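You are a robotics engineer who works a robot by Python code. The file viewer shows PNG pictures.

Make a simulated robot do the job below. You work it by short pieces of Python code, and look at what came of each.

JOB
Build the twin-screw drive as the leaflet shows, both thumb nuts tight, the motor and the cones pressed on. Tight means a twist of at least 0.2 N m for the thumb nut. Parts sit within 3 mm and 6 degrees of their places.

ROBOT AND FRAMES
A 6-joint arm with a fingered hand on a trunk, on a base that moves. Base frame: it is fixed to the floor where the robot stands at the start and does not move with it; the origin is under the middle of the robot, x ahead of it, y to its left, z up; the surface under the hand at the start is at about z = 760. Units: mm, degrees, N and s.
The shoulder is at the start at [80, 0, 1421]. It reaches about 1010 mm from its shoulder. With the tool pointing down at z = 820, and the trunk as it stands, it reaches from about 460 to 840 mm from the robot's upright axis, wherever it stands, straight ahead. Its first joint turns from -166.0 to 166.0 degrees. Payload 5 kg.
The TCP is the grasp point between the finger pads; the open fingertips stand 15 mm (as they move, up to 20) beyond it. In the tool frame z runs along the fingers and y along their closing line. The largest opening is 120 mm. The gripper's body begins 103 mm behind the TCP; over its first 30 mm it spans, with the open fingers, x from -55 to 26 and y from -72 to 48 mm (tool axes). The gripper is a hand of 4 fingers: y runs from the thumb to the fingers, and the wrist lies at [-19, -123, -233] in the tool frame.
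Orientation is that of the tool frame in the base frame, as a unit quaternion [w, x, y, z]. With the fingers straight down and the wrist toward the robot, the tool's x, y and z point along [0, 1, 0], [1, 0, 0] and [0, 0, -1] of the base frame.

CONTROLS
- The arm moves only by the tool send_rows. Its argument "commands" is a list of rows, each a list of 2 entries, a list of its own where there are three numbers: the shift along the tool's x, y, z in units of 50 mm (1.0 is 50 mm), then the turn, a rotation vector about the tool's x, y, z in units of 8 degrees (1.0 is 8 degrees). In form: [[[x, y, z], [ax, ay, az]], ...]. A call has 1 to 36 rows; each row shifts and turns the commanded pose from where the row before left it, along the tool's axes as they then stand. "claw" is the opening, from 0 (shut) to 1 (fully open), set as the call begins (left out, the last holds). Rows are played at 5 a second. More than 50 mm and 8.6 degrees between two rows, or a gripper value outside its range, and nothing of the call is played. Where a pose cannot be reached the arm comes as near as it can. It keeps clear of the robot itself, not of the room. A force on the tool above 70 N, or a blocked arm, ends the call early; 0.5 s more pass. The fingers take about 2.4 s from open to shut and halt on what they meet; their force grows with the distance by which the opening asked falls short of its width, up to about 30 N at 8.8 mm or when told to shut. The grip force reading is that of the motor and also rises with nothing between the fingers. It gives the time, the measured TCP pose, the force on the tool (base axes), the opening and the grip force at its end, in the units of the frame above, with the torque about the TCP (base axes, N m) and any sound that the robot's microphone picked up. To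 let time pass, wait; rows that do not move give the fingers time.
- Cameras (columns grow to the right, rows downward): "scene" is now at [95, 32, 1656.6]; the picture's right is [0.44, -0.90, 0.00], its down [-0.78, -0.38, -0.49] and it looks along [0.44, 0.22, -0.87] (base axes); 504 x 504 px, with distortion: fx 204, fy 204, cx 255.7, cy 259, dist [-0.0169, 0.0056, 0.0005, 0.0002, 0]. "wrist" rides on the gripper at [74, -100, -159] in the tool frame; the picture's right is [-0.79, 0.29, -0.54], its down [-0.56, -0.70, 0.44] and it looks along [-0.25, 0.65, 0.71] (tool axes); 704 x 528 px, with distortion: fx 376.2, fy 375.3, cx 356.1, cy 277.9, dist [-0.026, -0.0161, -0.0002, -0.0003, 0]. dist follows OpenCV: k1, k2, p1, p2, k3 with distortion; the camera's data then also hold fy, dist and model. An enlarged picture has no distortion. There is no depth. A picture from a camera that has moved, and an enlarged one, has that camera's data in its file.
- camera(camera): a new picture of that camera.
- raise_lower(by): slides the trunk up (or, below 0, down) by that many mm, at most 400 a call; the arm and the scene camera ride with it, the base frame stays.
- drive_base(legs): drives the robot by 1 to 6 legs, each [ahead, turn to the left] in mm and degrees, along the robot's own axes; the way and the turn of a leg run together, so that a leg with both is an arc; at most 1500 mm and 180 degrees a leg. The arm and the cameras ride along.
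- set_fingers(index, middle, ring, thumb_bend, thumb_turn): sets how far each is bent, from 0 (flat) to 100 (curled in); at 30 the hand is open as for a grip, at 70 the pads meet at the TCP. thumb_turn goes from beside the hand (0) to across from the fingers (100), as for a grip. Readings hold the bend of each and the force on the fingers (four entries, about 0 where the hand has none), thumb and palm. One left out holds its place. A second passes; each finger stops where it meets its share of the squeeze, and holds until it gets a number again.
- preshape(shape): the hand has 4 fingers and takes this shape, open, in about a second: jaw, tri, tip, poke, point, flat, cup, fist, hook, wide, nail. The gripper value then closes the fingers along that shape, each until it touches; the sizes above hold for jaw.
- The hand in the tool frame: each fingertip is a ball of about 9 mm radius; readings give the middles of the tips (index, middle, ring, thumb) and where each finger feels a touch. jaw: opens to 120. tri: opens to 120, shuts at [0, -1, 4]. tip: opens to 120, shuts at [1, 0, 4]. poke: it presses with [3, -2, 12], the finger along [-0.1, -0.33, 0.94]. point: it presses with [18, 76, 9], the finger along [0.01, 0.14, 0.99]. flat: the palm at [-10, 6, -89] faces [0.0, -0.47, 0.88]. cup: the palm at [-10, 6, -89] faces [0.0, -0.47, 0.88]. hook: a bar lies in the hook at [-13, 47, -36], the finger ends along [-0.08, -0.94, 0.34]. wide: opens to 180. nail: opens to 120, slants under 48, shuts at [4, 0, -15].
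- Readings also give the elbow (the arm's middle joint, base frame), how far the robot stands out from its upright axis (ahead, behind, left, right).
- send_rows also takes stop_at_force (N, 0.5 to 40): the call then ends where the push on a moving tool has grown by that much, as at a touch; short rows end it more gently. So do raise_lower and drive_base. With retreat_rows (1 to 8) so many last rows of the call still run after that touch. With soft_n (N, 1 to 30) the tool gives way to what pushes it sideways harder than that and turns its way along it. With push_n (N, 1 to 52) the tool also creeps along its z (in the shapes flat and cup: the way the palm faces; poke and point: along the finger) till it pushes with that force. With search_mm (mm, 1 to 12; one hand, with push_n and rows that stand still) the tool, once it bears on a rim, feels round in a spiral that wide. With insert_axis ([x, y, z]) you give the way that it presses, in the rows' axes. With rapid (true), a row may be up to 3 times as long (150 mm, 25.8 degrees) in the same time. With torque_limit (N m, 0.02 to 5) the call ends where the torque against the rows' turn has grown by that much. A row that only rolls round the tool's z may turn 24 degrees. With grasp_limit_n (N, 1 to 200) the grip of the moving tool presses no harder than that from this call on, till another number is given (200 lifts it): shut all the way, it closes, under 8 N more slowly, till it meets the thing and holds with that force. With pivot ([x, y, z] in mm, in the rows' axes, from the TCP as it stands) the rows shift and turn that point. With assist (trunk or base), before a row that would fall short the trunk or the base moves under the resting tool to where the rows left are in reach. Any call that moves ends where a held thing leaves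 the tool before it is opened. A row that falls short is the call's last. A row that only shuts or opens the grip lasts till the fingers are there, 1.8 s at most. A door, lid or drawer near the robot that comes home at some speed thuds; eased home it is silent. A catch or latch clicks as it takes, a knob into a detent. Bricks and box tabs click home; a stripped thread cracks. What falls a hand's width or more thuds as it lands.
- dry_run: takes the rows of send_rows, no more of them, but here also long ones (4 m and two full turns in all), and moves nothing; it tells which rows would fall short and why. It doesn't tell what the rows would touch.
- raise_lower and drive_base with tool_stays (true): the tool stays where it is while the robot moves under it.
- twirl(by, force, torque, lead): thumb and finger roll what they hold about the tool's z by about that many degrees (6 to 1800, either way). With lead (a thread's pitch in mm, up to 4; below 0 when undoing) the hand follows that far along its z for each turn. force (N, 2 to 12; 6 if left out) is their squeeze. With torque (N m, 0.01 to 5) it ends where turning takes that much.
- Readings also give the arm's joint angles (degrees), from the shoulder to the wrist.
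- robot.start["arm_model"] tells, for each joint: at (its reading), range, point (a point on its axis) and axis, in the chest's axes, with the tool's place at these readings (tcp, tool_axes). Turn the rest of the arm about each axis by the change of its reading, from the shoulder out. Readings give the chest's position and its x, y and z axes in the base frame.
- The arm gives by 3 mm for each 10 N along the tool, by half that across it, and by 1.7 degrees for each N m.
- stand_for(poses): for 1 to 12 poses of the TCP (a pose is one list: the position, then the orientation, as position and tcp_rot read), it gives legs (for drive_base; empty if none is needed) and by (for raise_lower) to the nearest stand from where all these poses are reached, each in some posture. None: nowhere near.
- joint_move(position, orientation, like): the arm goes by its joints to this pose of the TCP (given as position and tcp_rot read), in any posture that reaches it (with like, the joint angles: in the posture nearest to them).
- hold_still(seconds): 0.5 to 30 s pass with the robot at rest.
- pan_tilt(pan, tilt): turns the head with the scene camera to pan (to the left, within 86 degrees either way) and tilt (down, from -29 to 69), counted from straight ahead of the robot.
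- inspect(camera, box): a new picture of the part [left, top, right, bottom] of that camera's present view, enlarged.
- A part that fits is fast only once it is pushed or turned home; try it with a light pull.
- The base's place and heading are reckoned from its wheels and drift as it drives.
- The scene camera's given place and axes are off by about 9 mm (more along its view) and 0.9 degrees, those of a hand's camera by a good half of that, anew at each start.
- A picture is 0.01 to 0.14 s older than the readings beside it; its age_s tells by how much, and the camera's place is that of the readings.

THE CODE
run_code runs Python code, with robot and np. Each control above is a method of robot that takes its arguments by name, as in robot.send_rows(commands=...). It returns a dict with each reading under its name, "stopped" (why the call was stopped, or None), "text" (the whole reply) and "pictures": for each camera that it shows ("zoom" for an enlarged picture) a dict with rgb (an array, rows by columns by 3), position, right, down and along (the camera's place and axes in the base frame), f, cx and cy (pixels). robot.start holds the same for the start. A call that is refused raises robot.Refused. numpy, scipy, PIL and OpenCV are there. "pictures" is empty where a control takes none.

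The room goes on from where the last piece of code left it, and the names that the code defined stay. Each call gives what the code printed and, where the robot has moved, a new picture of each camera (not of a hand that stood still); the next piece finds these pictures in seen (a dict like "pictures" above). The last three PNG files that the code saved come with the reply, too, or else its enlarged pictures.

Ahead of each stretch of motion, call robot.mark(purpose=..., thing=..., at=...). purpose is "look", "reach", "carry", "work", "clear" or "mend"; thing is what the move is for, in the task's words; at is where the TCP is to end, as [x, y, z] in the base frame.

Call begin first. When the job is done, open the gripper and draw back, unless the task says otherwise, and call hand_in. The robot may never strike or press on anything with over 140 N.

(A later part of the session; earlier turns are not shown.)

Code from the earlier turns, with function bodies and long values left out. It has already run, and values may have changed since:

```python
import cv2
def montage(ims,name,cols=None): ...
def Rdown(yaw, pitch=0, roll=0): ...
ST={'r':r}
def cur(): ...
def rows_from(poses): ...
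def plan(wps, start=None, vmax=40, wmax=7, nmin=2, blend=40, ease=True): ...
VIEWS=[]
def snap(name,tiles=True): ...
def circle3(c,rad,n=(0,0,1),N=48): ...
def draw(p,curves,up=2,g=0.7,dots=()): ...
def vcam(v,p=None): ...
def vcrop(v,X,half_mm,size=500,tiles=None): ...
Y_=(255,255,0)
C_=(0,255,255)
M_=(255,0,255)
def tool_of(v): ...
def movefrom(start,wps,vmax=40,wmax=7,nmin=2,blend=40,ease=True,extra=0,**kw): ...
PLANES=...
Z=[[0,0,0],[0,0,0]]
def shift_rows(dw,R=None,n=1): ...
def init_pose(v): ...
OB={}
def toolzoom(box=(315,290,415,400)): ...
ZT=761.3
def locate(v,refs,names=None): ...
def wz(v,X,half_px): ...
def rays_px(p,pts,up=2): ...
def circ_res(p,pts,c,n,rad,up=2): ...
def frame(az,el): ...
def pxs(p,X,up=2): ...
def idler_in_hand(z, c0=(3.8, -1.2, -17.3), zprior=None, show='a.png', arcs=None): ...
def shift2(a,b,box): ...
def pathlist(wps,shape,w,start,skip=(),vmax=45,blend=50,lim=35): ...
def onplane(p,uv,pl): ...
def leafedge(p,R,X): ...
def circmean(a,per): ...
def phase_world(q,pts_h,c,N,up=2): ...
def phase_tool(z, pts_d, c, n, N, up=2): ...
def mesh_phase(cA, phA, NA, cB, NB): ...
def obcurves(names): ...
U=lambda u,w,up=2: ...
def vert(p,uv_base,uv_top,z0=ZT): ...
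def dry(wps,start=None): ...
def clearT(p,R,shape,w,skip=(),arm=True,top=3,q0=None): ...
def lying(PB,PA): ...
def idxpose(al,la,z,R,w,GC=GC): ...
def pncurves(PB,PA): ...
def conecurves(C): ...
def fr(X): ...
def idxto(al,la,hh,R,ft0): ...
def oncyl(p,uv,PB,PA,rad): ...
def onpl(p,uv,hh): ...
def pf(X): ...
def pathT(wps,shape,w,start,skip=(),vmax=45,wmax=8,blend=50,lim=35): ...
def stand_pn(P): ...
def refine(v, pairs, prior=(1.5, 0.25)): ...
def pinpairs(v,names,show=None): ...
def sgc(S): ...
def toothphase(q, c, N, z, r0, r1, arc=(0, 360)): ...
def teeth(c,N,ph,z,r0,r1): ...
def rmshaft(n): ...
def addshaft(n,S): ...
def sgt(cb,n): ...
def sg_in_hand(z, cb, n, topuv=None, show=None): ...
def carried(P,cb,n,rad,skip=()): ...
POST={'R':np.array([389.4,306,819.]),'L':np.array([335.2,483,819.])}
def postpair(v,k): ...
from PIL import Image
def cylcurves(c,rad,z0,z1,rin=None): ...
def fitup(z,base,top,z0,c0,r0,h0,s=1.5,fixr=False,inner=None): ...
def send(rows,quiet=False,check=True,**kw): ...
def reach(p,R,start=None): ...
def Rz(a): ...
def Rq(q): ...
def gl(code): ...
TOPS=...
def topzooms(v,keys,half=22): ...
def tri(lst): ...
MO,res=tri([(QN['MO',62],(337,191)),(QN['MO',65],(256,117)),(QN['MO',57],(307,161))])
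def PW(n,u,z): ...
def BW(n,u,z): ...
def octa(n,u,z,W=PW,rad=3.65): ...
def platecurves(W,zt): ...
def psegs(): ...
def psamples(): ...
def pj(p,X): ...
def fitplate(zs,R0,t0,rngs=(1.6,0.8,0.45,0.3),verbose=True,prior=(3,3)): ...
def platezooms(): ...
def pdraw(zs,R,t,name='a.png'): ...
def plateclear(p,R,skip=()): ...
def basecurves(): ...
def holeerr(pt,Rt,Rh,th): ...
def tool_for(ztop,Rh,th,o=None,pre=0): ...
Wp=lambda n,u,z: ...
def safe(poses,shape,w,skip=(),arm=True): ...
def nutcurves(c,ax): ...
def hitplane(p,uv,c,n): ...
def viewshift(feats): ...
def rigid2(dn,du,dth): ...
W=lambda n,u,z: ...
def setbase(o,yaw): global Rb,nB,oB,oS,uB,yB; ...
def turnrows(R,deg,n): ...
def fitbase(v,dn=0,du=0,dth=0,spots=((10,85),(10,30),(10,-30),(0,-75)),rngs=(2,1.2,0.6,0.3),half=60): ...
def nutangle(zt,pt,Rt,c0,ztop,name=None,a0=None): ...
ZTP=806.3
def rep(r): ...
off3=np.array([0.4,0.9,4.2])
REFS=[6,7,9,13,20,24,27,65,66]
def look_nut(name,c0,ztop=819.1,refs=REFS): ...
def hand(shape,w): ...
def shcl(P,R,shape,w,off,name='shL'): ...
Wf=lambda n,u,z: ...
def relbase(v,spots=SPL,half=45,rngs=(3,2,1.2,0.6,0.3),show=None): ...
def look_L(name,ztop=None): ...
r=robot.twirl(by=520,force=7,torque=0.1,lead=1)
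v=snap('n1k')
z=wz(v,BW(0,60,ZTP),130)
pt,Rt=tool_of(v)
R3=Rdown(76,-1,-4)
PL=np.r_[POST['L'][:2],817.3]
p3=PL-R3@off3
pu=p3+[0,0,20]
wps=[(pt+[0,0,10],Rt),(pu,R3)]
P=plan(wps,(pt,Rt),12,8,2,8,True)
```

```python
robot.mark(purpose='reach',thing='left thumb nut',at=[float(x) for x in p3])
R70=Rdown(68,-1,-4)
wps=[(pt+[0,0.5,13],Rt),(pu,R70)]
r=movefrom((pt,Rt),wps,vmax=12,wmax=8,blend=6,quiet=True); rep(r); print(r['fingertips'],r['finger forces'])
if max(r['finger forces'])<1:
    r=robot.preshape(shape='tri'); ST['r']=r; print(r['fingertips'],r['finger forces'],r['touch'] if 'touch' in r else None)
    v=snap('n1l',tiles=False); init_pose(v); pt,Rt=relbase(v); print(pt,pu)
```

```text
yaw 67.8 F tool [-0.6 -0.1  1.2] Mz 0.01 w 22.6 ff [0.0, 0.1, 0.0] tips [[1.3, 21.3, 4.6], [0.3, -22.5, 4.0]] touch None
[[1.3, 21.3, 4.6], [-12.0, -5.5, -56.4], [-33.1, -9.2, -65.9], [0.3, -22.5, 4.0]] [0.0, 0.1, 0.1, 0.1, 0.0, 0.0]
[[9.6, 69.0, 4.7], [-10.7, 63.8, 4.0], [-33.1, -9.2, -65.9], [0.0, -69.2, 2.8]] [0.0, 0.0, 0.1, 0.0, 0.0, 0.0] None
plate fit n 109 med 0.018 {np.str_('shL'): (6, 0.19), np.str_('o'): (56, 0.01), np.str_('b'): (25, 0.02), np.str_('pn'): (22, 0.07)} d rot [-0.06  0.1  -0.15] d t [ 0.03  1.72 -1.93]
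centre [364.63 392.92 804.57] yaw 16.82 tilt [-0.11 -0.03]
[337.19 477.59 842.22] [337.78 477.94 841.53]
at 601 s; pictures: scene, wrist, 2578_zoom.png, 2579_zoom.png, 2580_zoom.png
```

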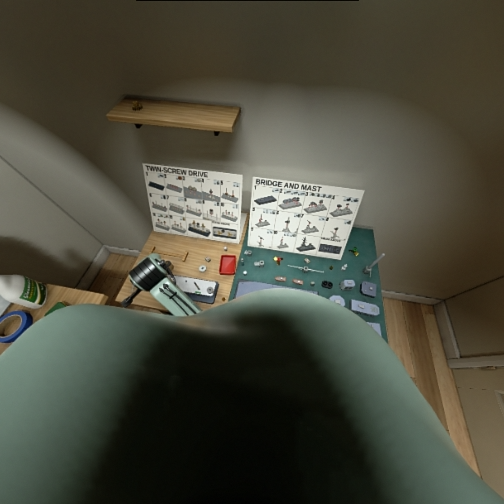

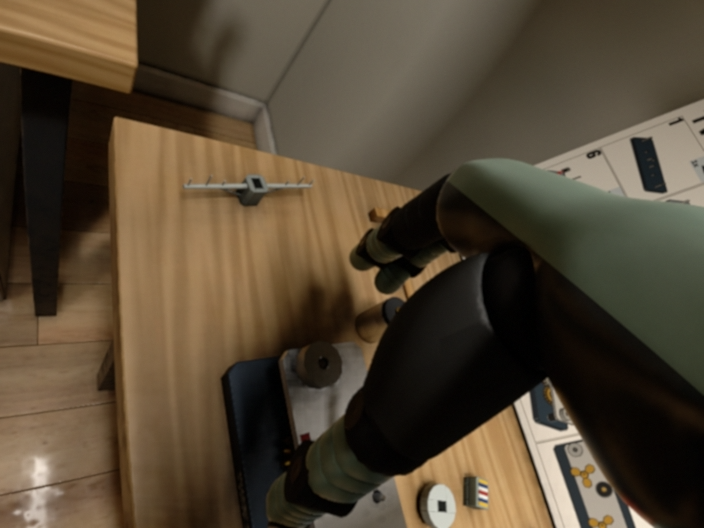

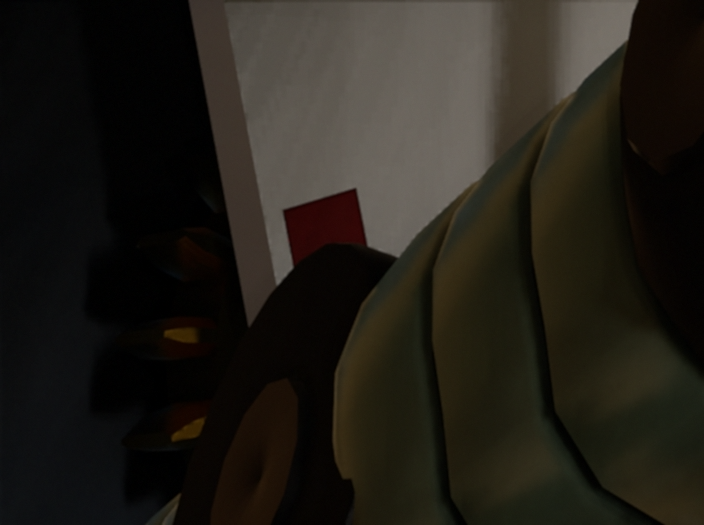

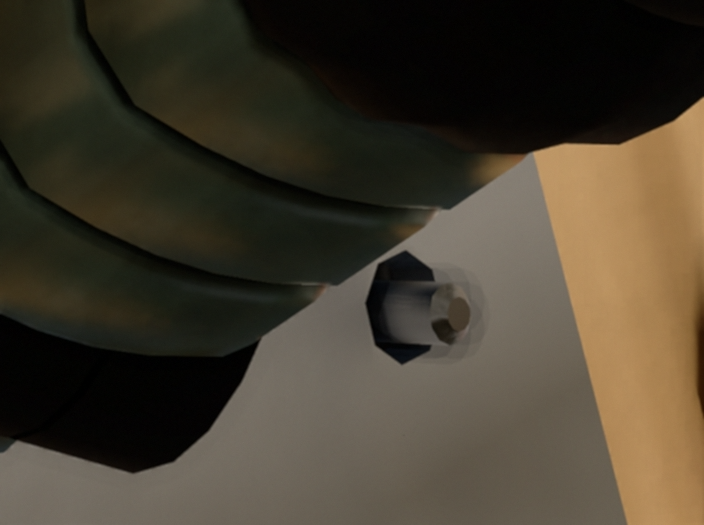

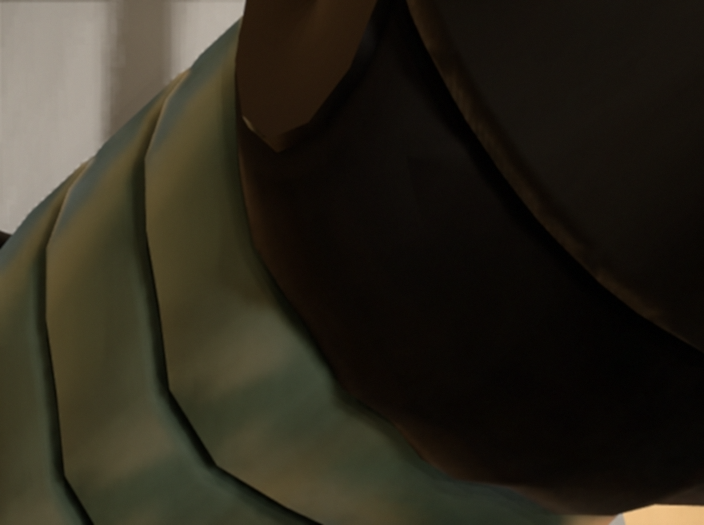

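```python
R3=Rdown(75,-1,-4); p3=PL-R3@off3
rows=rows_from(plan([(p3+[0,0,9],R3)],(pt,Rt),1.9,8,2,6,True))+shift_rows([0,0,-9],R3,3)
print(len(rows))
r=send(rows,claw=29/120,stop_at_force=4,quiet=True); print(r['stopped']); rep(r); print(r['finger forces'])
pt,Rt,X=look_L('n1m',819)
```

```text
11
None
  yaw 74.8 F tool [-0.3  0.9  0.7] Mz 0.04 w 30.1 ff [0.1, 0.0, 0.1] tips [[11.3, 23.5, 5.2], [-0.4, -25.3, 2.4]] touch None
[0.1, 0.0, 0.0, 0.1, 0.1, 0.0]
plate fit n 140 med 0.04 {np.str_('b'): (28, 0.04), np.str_('shL'): (33, 0.07), np.str_('postL'): (1, 0.22), np.str_('o'): (57, 0.03), np.str_('pn'): (21, 0.05)} d rot [-0.4  -0.07 -0.44] d t [ 0.66  1.57 -0.43]
centre [365.26 392.77 806.07] yaw 16.53 tilt [-0.05 -0.4 ]
tcp [337.63 477.37 821.82] nut top [338.01 478.58 818.89] off axis [ 0.14 -0.19] az 14.6 in tool [0.13 1.32 2.91]
at 604 s; pictures: scene, wrist, a.png
```

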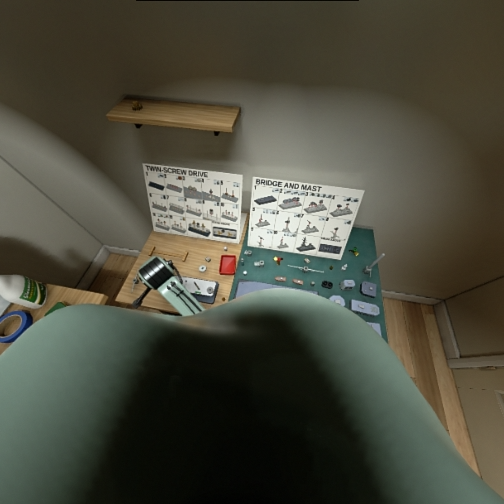

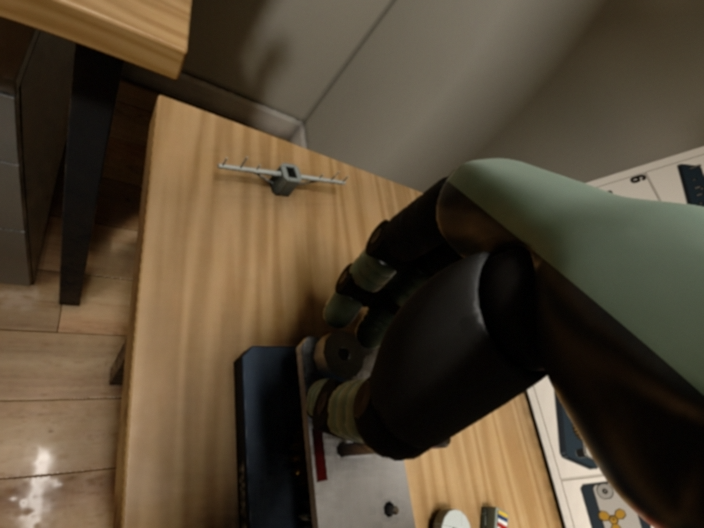

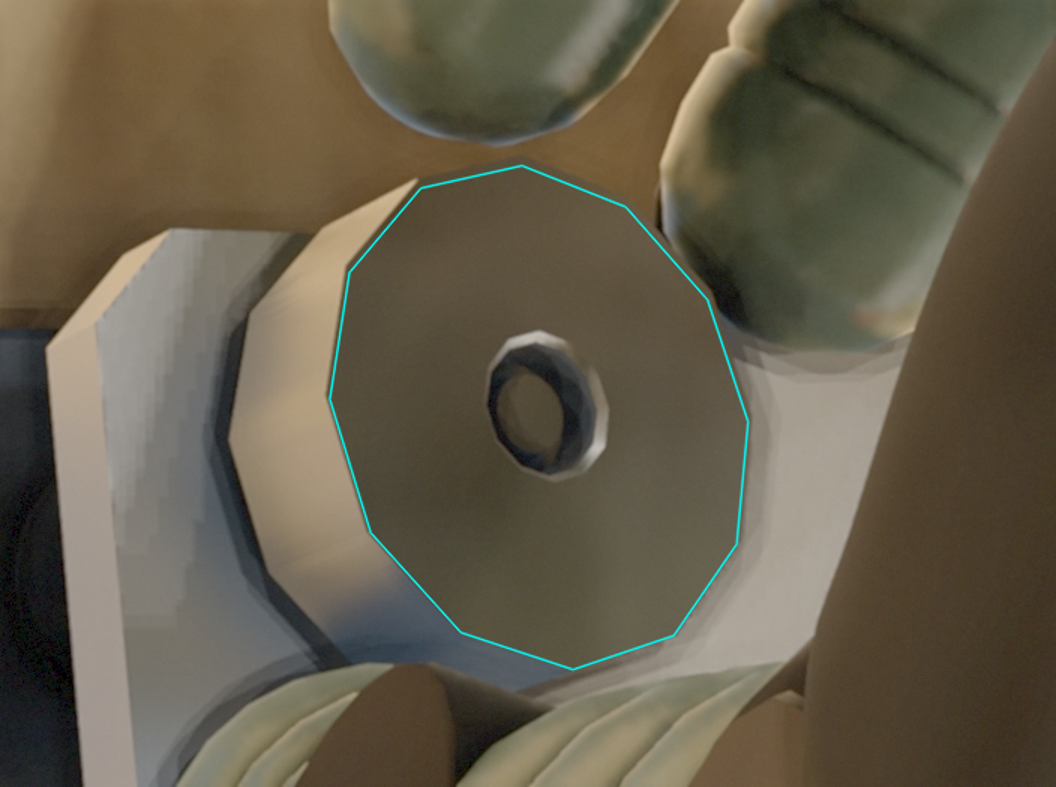

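```python
robot.mark(purpose='work',thing='left thumb nut',at=[338,480,821])
def stroke(Rt,sh,deg=36,lim=0.3):
    r=send([[[sh[0]/50,sh[1]/50,sh[2]/50],[0,0,0]],Z,Z,Z,Z],claw=0,grasp_limit_n=29,quiet=True); rep(r)
    F=np.array(r.get('mean force',r['ft_force']))
    if np.linalg.norm(F)>4.5 or r['grip_width']<13: print('not turned'); return r
    r=send(turnrows(Rt,deg,10)+[Z,Z],torque_limit=lim,pivot=[0.3,1.0,4],quiet=True); print(r['stopped']); rep(r); print(r['finger forces'])
    r2=robot.hold_still(seconds=0.5); ST['r']=r2; rep(r2); return r2
r=stroke(Rt,(-0.1,0.3,0.9))
v=snap('n1n',tiles=True); locate(v,REFS); pt,Rt=tool_of(v)
z2=toolzoom((300,315,385,390)); xa,ia=nutangle(z2,pt,Rt,POST['L'][:2],819.1); print(pt,Rt.T@(np.r_[xa[:2],817.2]-pt))
Image.fromarray(ia).save('a.png')
```

```text
yaw 74.8 F tool [ 0.3 -2.2 -2.4] Mz 0.05 w 16.2 ff [16.2, 13.3, 26.2] tips [[11.1, 15.7, 5.6], [-1.2, -18.3, 3.3]] touch [[6.2, 12.3, 5.0], [-8.0, 12.5, 3.3], None, [-0.2, -12.0, 3.0]]
NOTE ['stopped in row 11: the torque grew by the amount asked; the commanded pose is now the measured one']
stopped in row 11: the torque grew by the amount asked; the commanded pose is now the measured one
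  yaw 40.0 F tool [ 0.9 -0.8 -0.1] Mz 0.33 w 15.6 ff [12.5, 12.7, 26.4] tips [[12.6, 14.9, 3.1], [1.5, -19.1, 3.2]] touch [[9.6, 10.2, 3.9], [-9.5, 11.1, 4.0], None, [1.1, -12.2, 3.0]]
[12.5, 12.7, 0.0, 0.0, 26.4, 0.0]
  yaw 40.0 F tool [ 0.1 -0.9  0. ] Mz 0.3 w 15.7 ff [12.4, 13.1, 26.4] tips [[12.6, 14.9, 3.1], [1.5, -19.1, 3.2]] touch [[8.9, 10.3, 5.7], [-9.0, 10.4, 4.5], None, [0.8, -12.2, 3.0]]
reg n 230 inl 225 med 0.02 [ 0.04 -2.45 -0.03  0.31  0.   -0.05]
nut [338.19 478.85] vertex az mod30 27.6 score 0.176
[337.61 478.75 820.4 ] [-0.1   0.54  3.2 ]
at 610 s; pictures: scene, wrist, a.png
```

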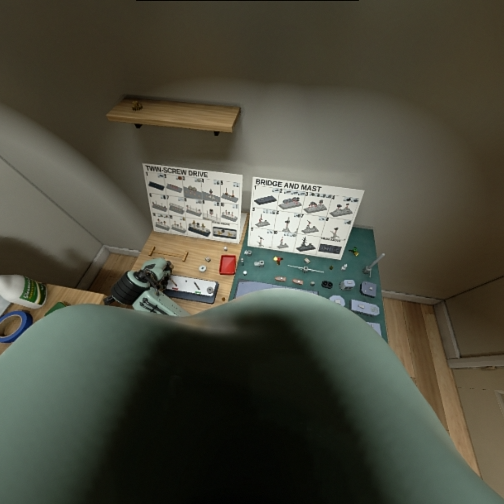

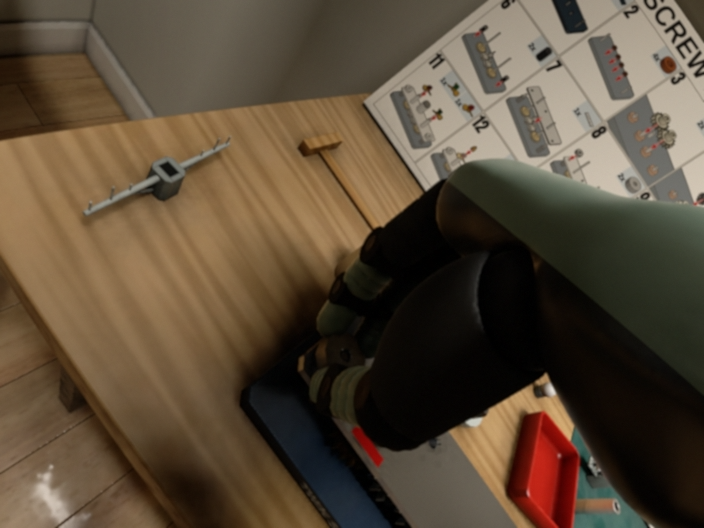

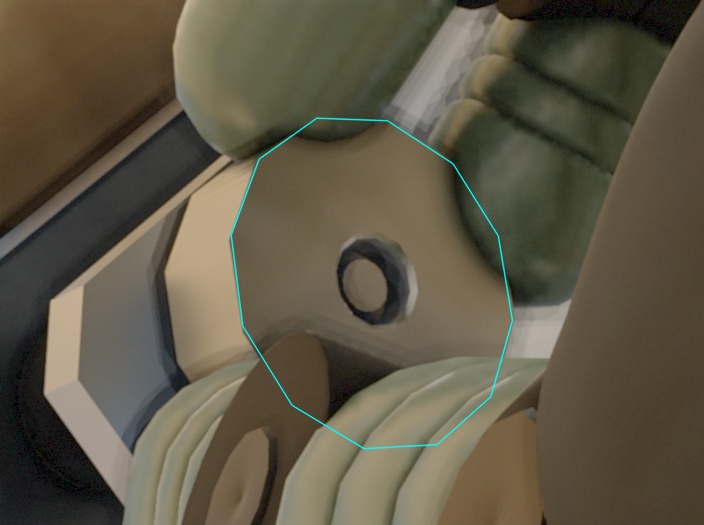

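```python
robot.mark(purpose='clear',thing='left thumb nut',at=[338,479,821])
r=send([Z],claw=36/120,grasp_limit_n=12,quiet=True); rep(r)
v=snap('n1o'); locate(v,REFS); pt,Rt=tool_of(v); print(pt)
z2=toolzoom((300,315,385,390)); xa,ia=nutangle(z2,pt,Rt,POST['L'][:2],819.1); Image.fromarray(ia).save('a.png')
offM=np.array([0.3,1.2,4.2])
PM=np.r_[MO[:2],790.5]
for y in (0,15,30,45,60,75,90):
    R=Rdown(y,0,0); p=PM-R@offM; print('pick',y,clearT(p,R,'tri',40,skip=('motor',),top=2))
PP=np.r_[TOPS['pn'][:2],806.4+29]
for y in (20,30,40,50,60):
    R=Rdown(y,0,0); p=PP-R@offM; print('place',y,clearT(p,R,'tri',34,skip=('pns',),top=2),reach(p,R))
```

```text
yaw 39.5 F tool [-0.  -0.1  0.1] Mz 0.04 w 37.2 ff [0.0, 0.0, 0.0] tips [[11.7, 27.3, 4.6], [-0.3, -29.3, 3.3]] touch None
reg n 231 inl 227 med 0.02 [-0.04 -1.88 -1.38  0.23 -0.03 -0.04]
[337.57 479.08 820.09]
nut [337.79 478.93] vertex az mod30 29.2 score 0.207
pick 0 ([('blk2', 12.7, 30), ('base', 19.2, 15)], 'q=[ -81.   22.   89.  -37. -102.   70.] err=0')
pick 15 ([('top', 11.4, 18), ('base', 12.5, 15)], 'q=[-79.  18.  95. -33. -95.  56.] err=0')
pick 30 ([('top', 4.2, 19), ('base', 7.7, 15)], 'q=[-77.  15. 100. -26. -88.  41.] err=0')
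pick 45 ([('top', 4.4, 19), ('base', 7.1, 15)], 'q=[-73.  13. 103. -17. -83.  25.] err=0')
pick 60 ([('top', 9.9, 19), ('base', 10.3, 15)], 'q=[-69.  12. 104.  -5. -80.   8.] err=0')
pick 75 ([('base', 15.3, 15), ('top', 17.9, 19)], 'q=[-65.  13. 103.   6. -80.  -9.] err=0')
pick 90 ([('table', 19.9, 0), ('base', 21.8, 15)], 'q=[-61.  15. 100.  17. -82. -26.] err=0')
place 20 ([('top', 18.4, 15), ('shL', 20.5, 15)], 'q=[ -80.    3.  124.  -32. -104.   45.] err=0') every row is in reach
place 30 ([('top', 18.4, 15), ('shL', 25.3, 15)], 'q=[ -77.    1.  127.  -27. -100.   36.] err=0') every row is in reach
place 40 ([('top', 18.4, 15), ('shR', 29.2, 21)], 'q=[-74.  -0. 128. -20. -96.  26.] err=0') every row is in reach
place 50 ([('top', 18.3, 0), ('shR', 21.8, 21)], 'q=[-70.  -1. 129. -12. -93.  16.] err=0') every row is in reach
place 60 ([('shR', 14.9, 22), ('top', 18.3, 0)], 'q=[-66.  -1. 130.  -4. -91.   5.] err=0') every row is in reach
at 611 s; pictures: scene, wrist, a.png
```

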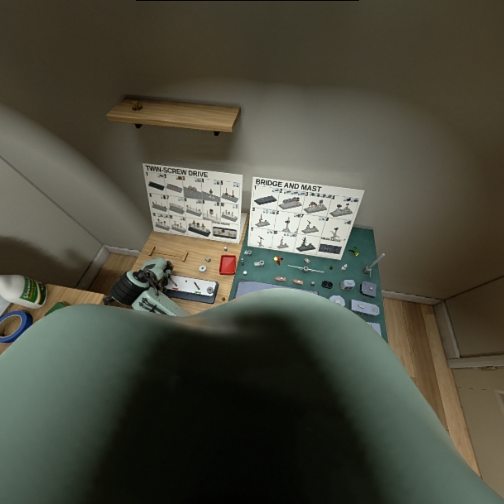

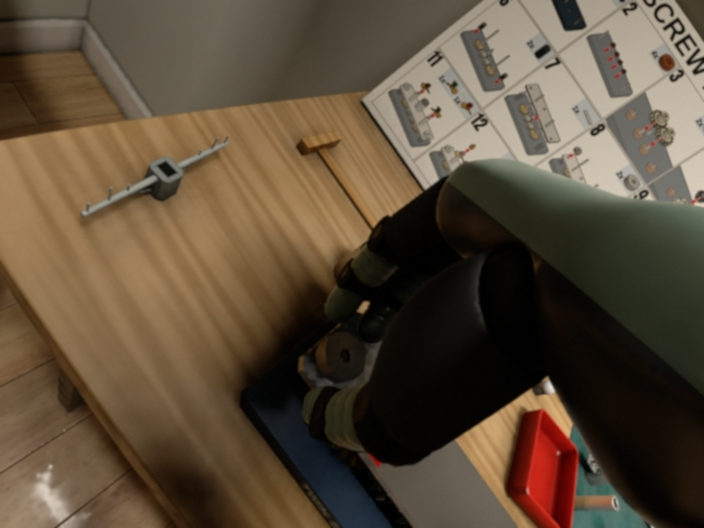

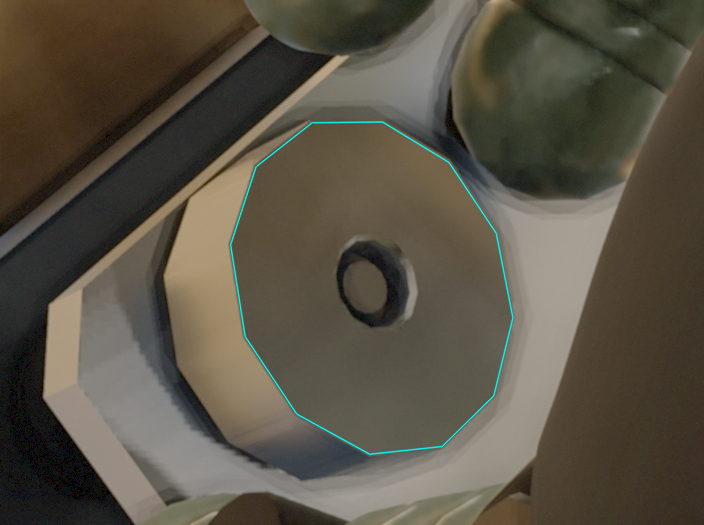

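```python
def rect_rgb(v,pl,s):
    W=int(pl['w']*s);H=int(pl['h']*s); uu,ww=np.meshgrid(np.arange(W)/s,np.arange(H)/s); X=pl['o']+uu[...,None]*pl['a']+ww[...,None]*pl['b']
    out=np.zeros((H,W,3),np.float32); cnt=np.zeros((H,W),np.float32)
    for t in v['tiles']:
        p=vcam(v,t); uv,dep=pj(p,X.reshape(-1,3)); uv=uv.reshape(H,W,2).astype(np.float32); hh,wd=p['rgb'].shape[:2]
        m=(uv[...,0]>1)&(uv[...,0]<wd-2)&(uv[...,1]>1)&(uv[...,1]<hh-2)&(dep.reshape(H,W)>0)
        im=cv2.remap(p['rgb'],uv[...,0],uv[...,1],cv2.INTER_LINEAR); out[m]=im[m]
    return out.astype(np.uint8)
vv=[w for w in VIEWS if w['name']=='n1k'][0]
Image.fromarray(rect_rgb(vv,PLANES['leaf1'],4)).save('a.png')
vv=[w for w in VIEWS if w['name']=='t5'][0]
Image.fromarray(rect_rgb(vv,PLANES['leaf1'],4)).save('b.png')
```

```text
at 611 s; pictures: a.png, b.png
```

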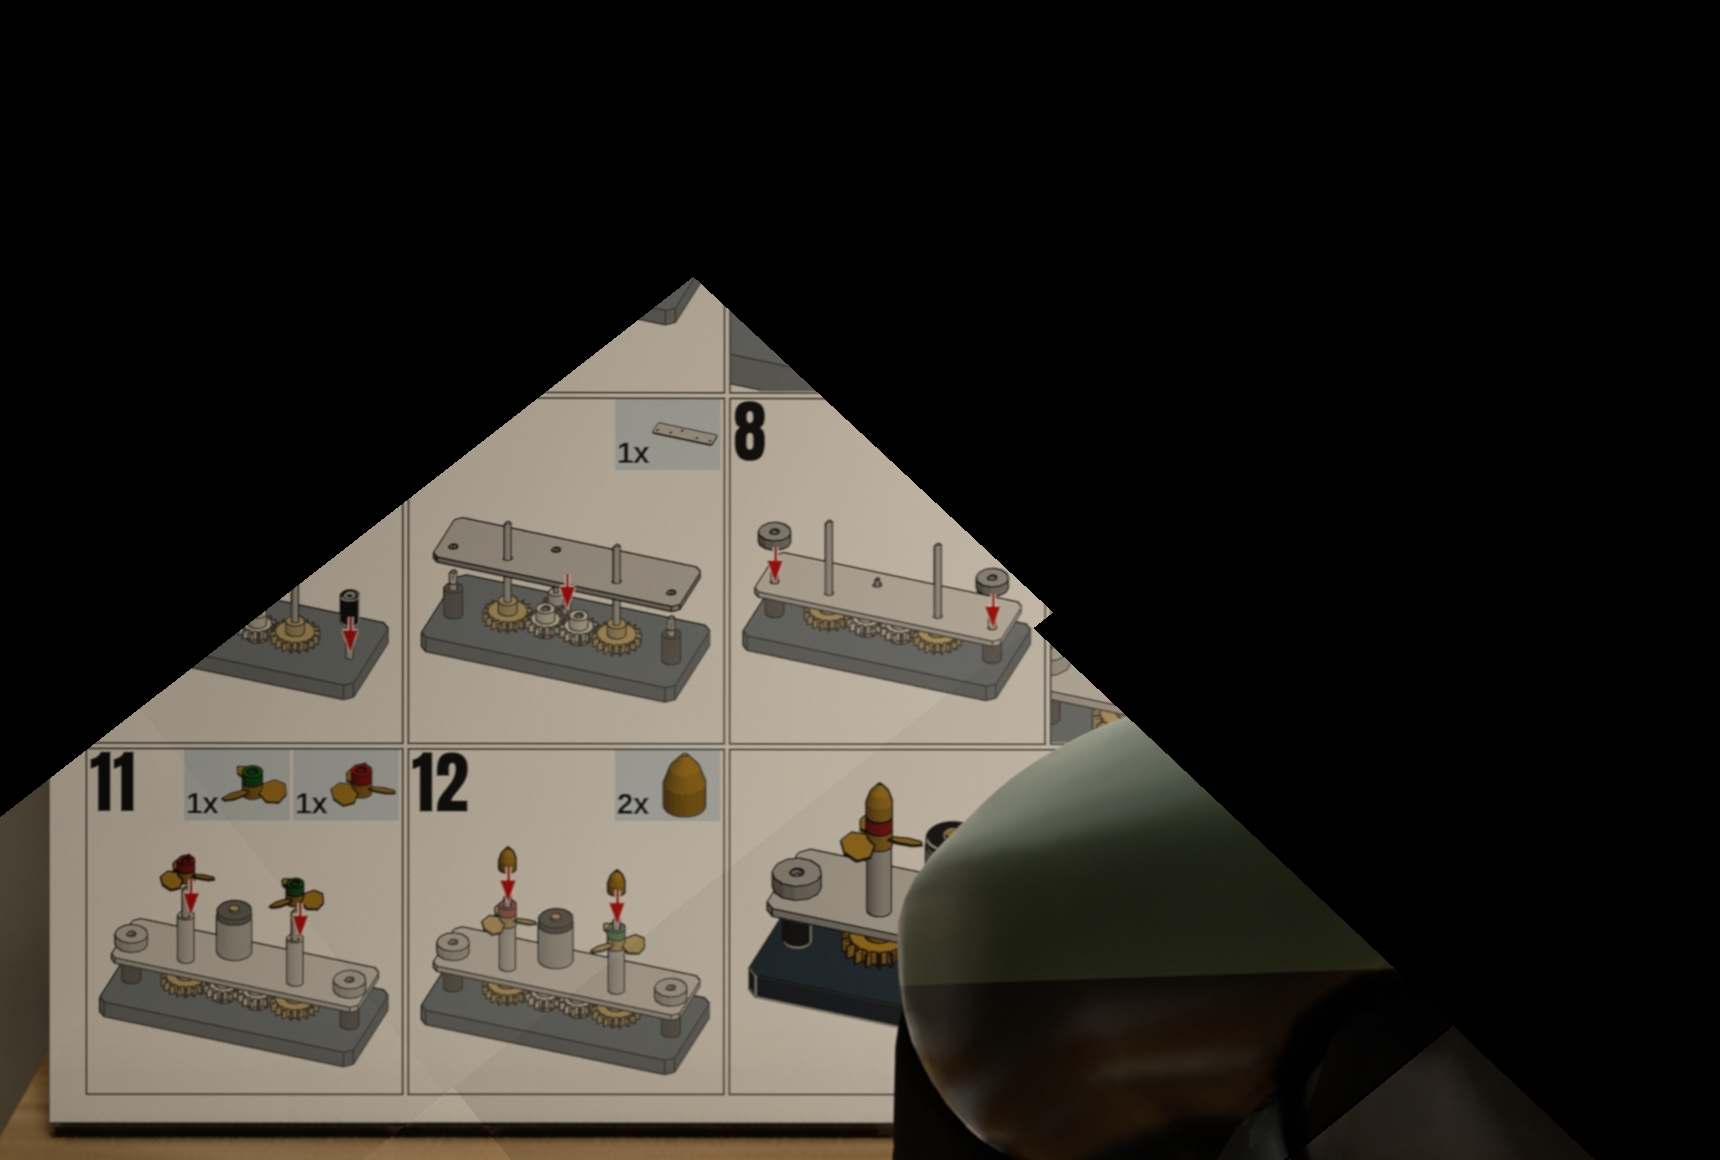

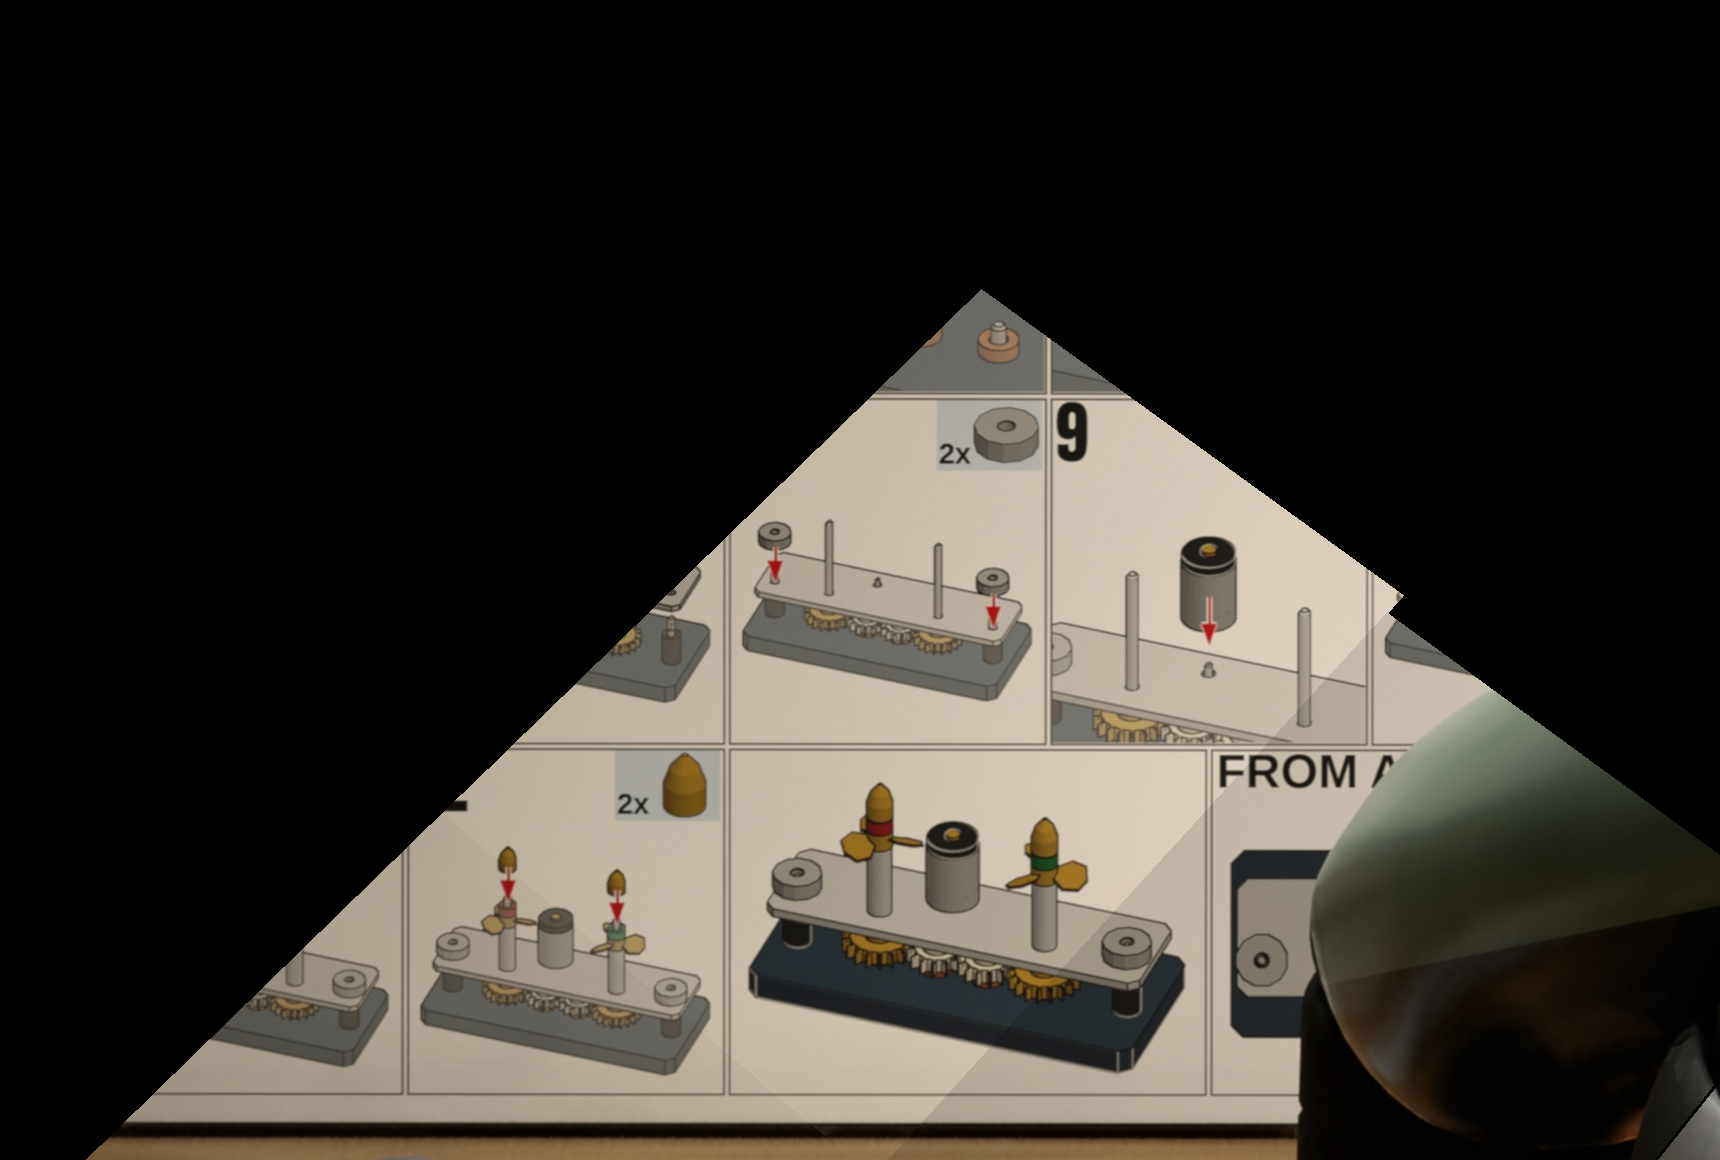

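```python
UP=np.array([0,0,1.])
def motcurves(c,ax=UP,H=38.0):
    c=np.asarray(c,float)
    return [(circle3(c,14,ax),Y_),(circle3(c+ax*32,14,ax),M_),(circle3(c+ax*H,13.6,ax),C_),(circle3(c+ax*(H+2.5),4,ax),C_)]
ims=[]
for nm in ('n1a','n1k','t5','t10'):
    vv=[w for w in VIEWS if w['name']==nm][0]
    p=vcrop(vv,np.r_[MO[:2],781],32,700); ims.append(draw(p,motcurves(np.r_[MO[:2],ZT]),up=1,g=0.6))
montage(ims,'a.png')
```

```text
at 611 s; pictures: none, as the robot has not moved
```

```python
Image.fromarray(np.vstack([np.hstack(ims[:2]),np.hstack(ims[2:])])).save('a.png')
```

```text
at 611 s; pictures: a.png
```

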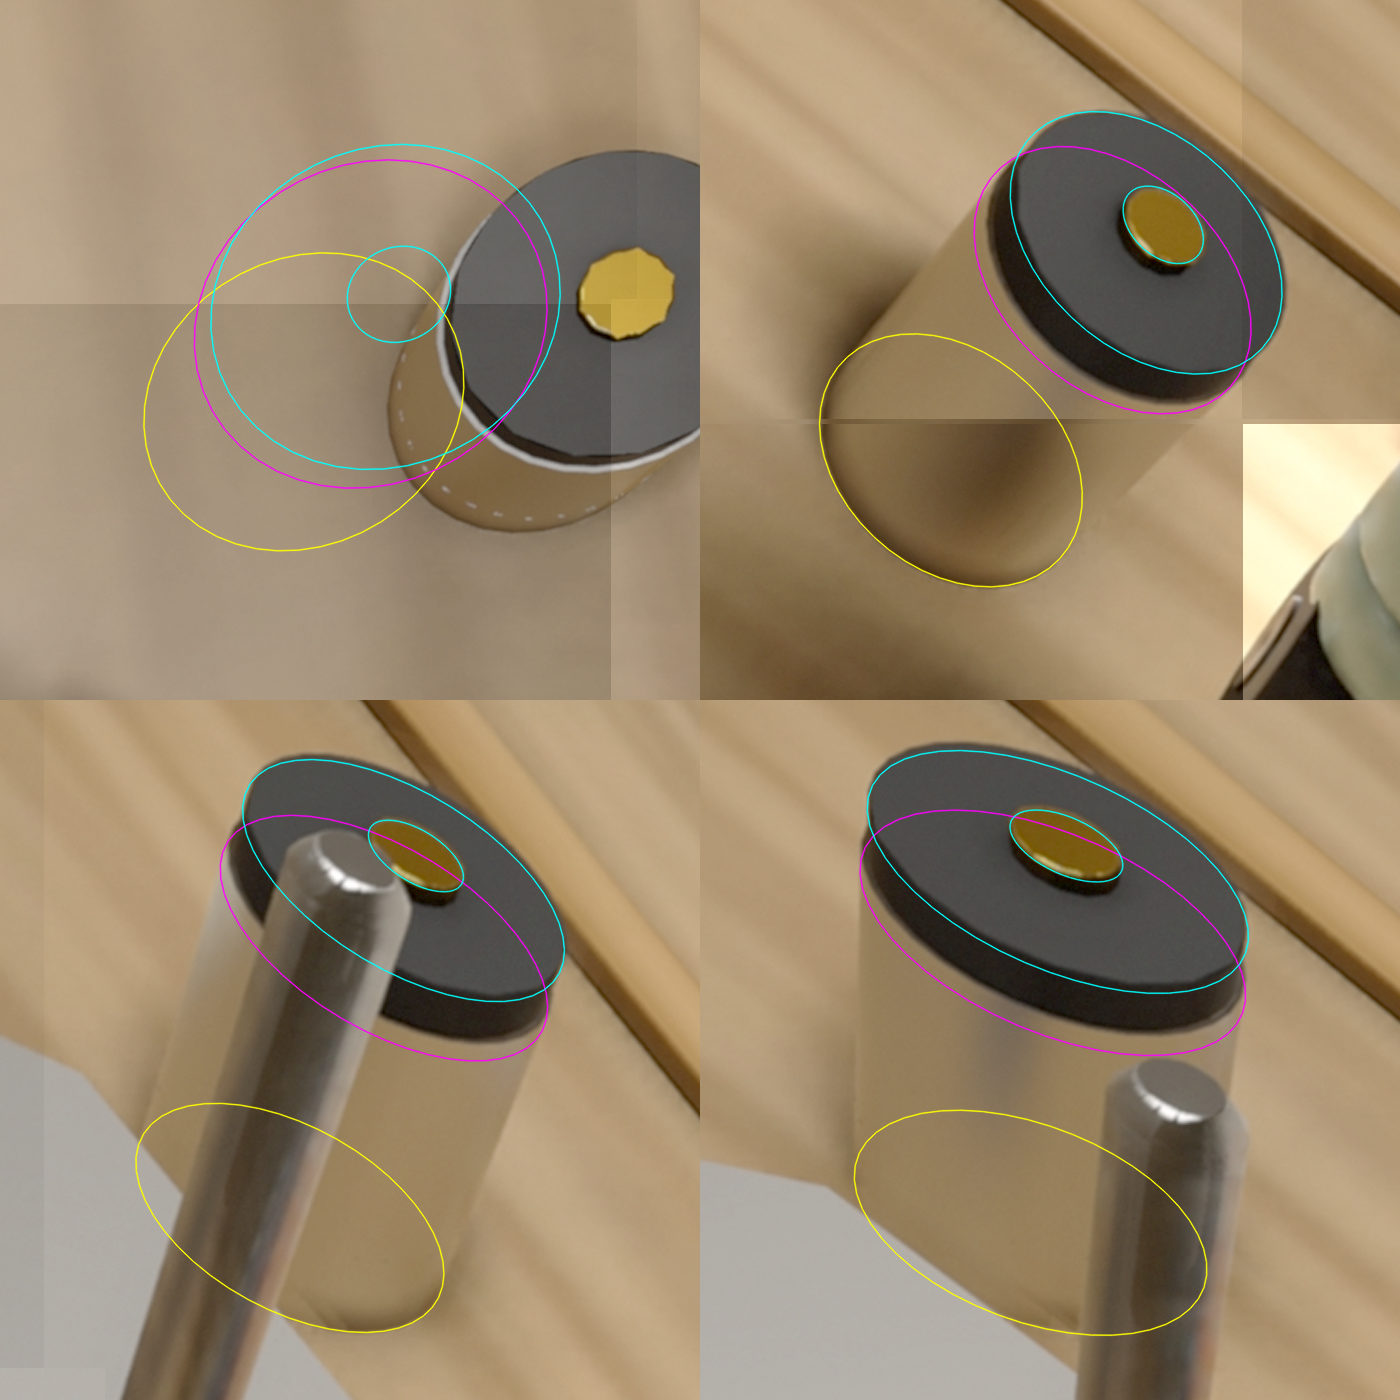

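```python
def motcurves(c,ax=UP):
    c=np.asarray(c,float)
    return [(circle3(c,14,ax),Y_),(circle3(c+ax*33.8,14,ax),M_),(circle3(c+ax*38.3,13.6,ax),C_),(circle3(c+ax*40.8,4,ax),C_)]
RM=Rdown(70,0,0); PM=np.r_[MO[:2],ZT+28.5]; pM=PM-RM@offM; print(pM,clearT(pM,RM,'tri',40,skip=('motor',)))
ph=pM+[0,0,26]
wps=[(pt+[2,2,26],Rz(5)@Rt),(ph+[-12,-6,22],Rdown(65,0,0)),(ph,RM)]
P=pathT(wps,'tri',40,(pt,Rt),skip=('postL',),vmax=25,lim=14,blend=30)
s=safe(P[2:],'tri',40,skip=('postL',)); print(s)
if s[1]>4:
    robot.mark(purpose='reach',thing='motor',at=[float(x) for x in pM])
    r=movefrom((pt,Rt),wps,vmax=25,wmax=8,blend=30,claw=40/120,quiet=True); rep(r)
    v=snap('m1'); locate(v,REFS); pt,Rt=tool_of(v); print(pt,ph,cur()[0])
    z=wz(v,np.r_[MO[:2],785],55); Image.fromarray(draw(z,motcurves(np.r_[MO[:2],ZT]),up=2,g=0.6)).save('a.png')
```

```text
[416.   534.58 794.  ] ([('base', 13.1, 15), ('top', 14.8, 19), ('table', 19.2, 0)], 'q=[-66.  13. 103.   2. -79.  -4.] err=0')
0 [338. 479. 820.] [('top', -0.8, 30), ('shL', 6.7, 47)] q=[-85.   8. 115. -27. -97.  34.] err=0
1 [338. 480. 829.] [('nutL', 7.3, 15), ('top', 7.6, 30)] q=[-84.   8. 116. -26. -97.  32.] err=0
2 [342. 483. 842.] [('nutL', 13.3, 15), ('shL', 20.3, 49)] q=[-83.   9. 118. -24. -98.  27.] err=0
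3 [356. 493. 845.] [('nutL', 12.7, 15), ('shL', 19.4, 19)] q=[-79.  10. 117. -19. -95.  21.] err=0
4 [373. 506. 844.] [('nutL', 12.4, 15), ('shL', 20.1, 21)] q=[-75.  11. 115. -13. -92.  15.] err=0
8 [416. 535. 820.] [('motor', 12.4, 0), ('top', 23.8, 15)] q=[-66.  14. 106.   2. -83.  -3.] err=0
rows 8 max dq 7.0
('nutL', 12.4, 15)
  yaw 69.7 F tool [-0.8  0.3 -0.1] Mz -0.01 w 40.5 ff [0.0, 0.0, 0.1] tips [[11.5, 28.7, 4.9], [0.6, -29.4, 2.1]] touch None
reg n 2 inl 2 med 0.04 [ 0.14 -1.03  1.41  0.02  0.06 -0.03]
[415.3  535.02 821.13] [416.   534.58 820.  ] [416.  536.1 818.8]
at 613 s; pictures: scene, wrist, a.png
```

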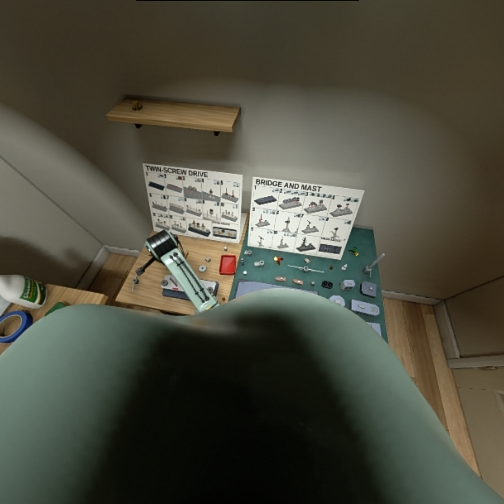

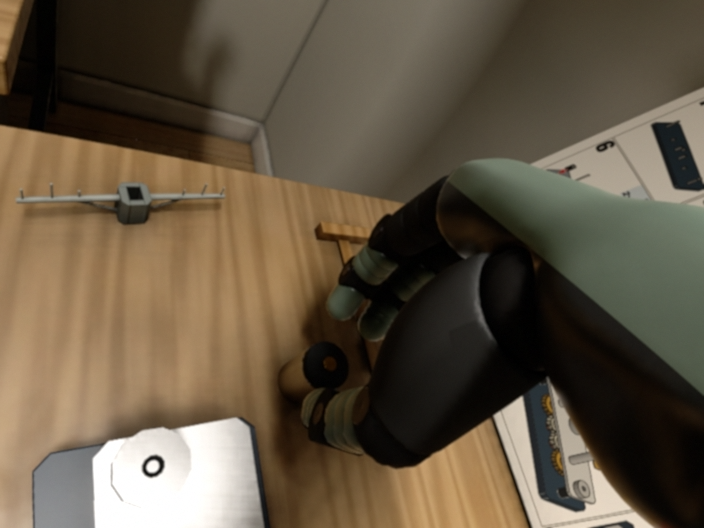

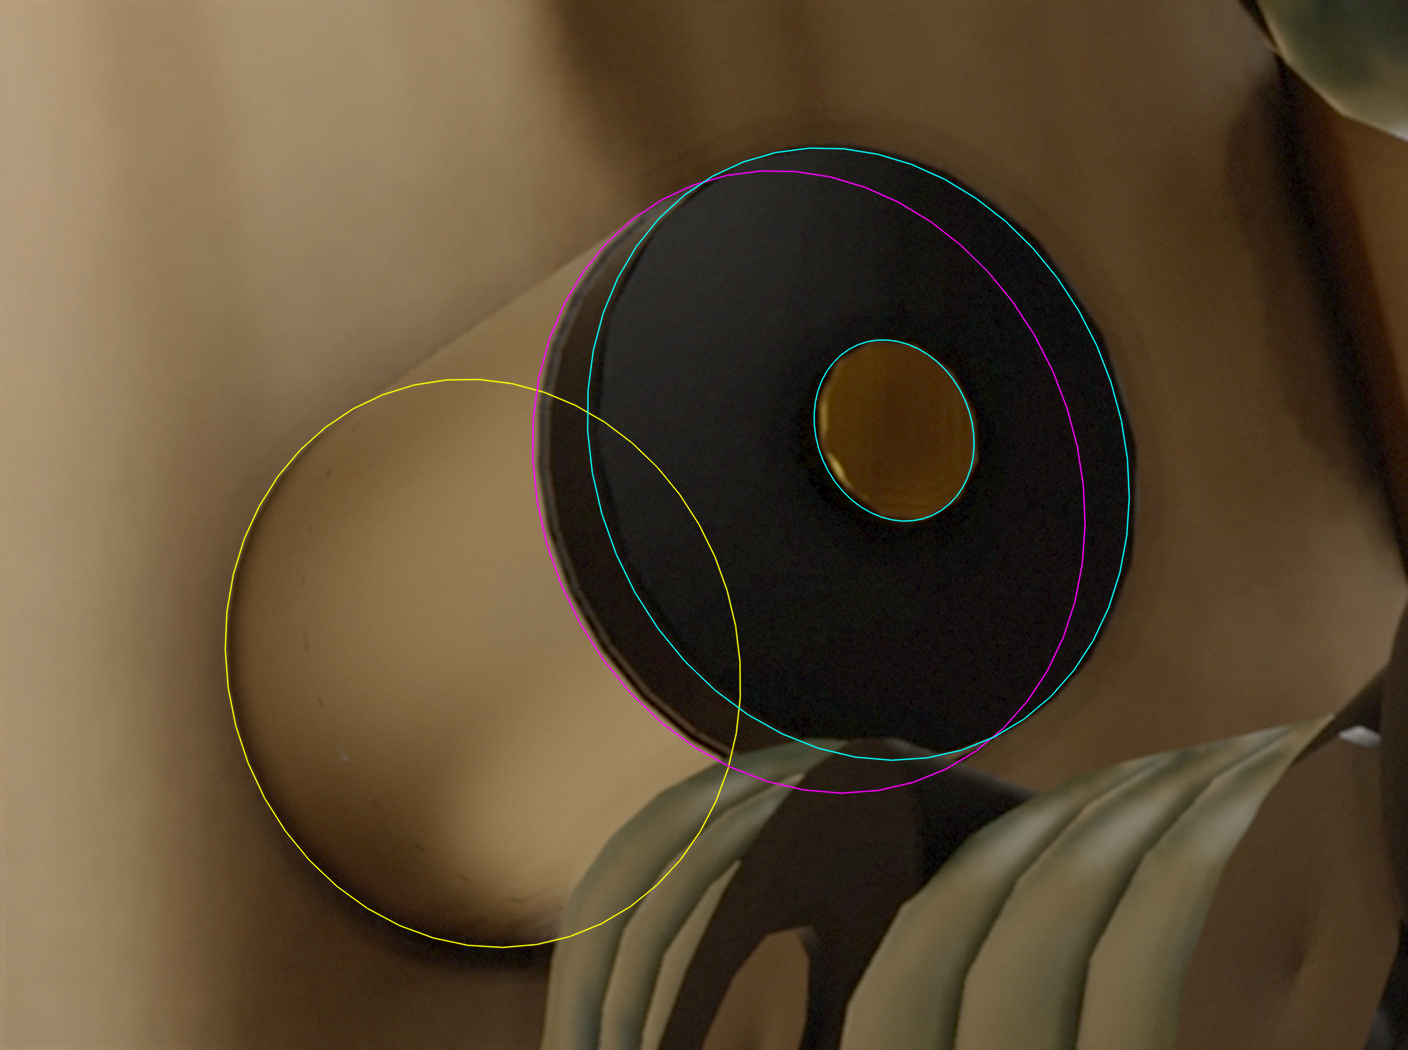

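```python
PM=np.r_[MO[0]+0.2,MO[1],ZT+28.5]; pM=PM-Rt@offM; d=pM-pt+[0,0,0.5]; print(d)
r=movefrom((pt,Rt),[(pt+d*[1,1,0.35],Rt),(pt+d,Rt)],vmax=8,blend=5,stop_at_force=4,quiet=True); print(r['stopped']); rep(r); print(cur()[0])
v=snap('m2'); init_pose(v); pt0,Rt=tool_of(v)
z1=toolzoom((275,300,395,410))
ax=Rt.T@UP
Image.fromarray(draw(z1,motcurves(offM-28.5*ax,ax),up=2,g=0.6)).save('a.png')
```

```text
[  0.89  -0.43 -26.63]
None
  yaw 69.6 F tool [ 1.  -0.1  0.7] Mz 0.01 w 40.5 ff [0.0, 0.0, 0.0] tips [[11.5, 28.7, 4.9], [0.6, -29.4, 2.1]] touch None
[416.6 535.8 793.6]
at 615 s; pictures: scene, wrist, a.png
```

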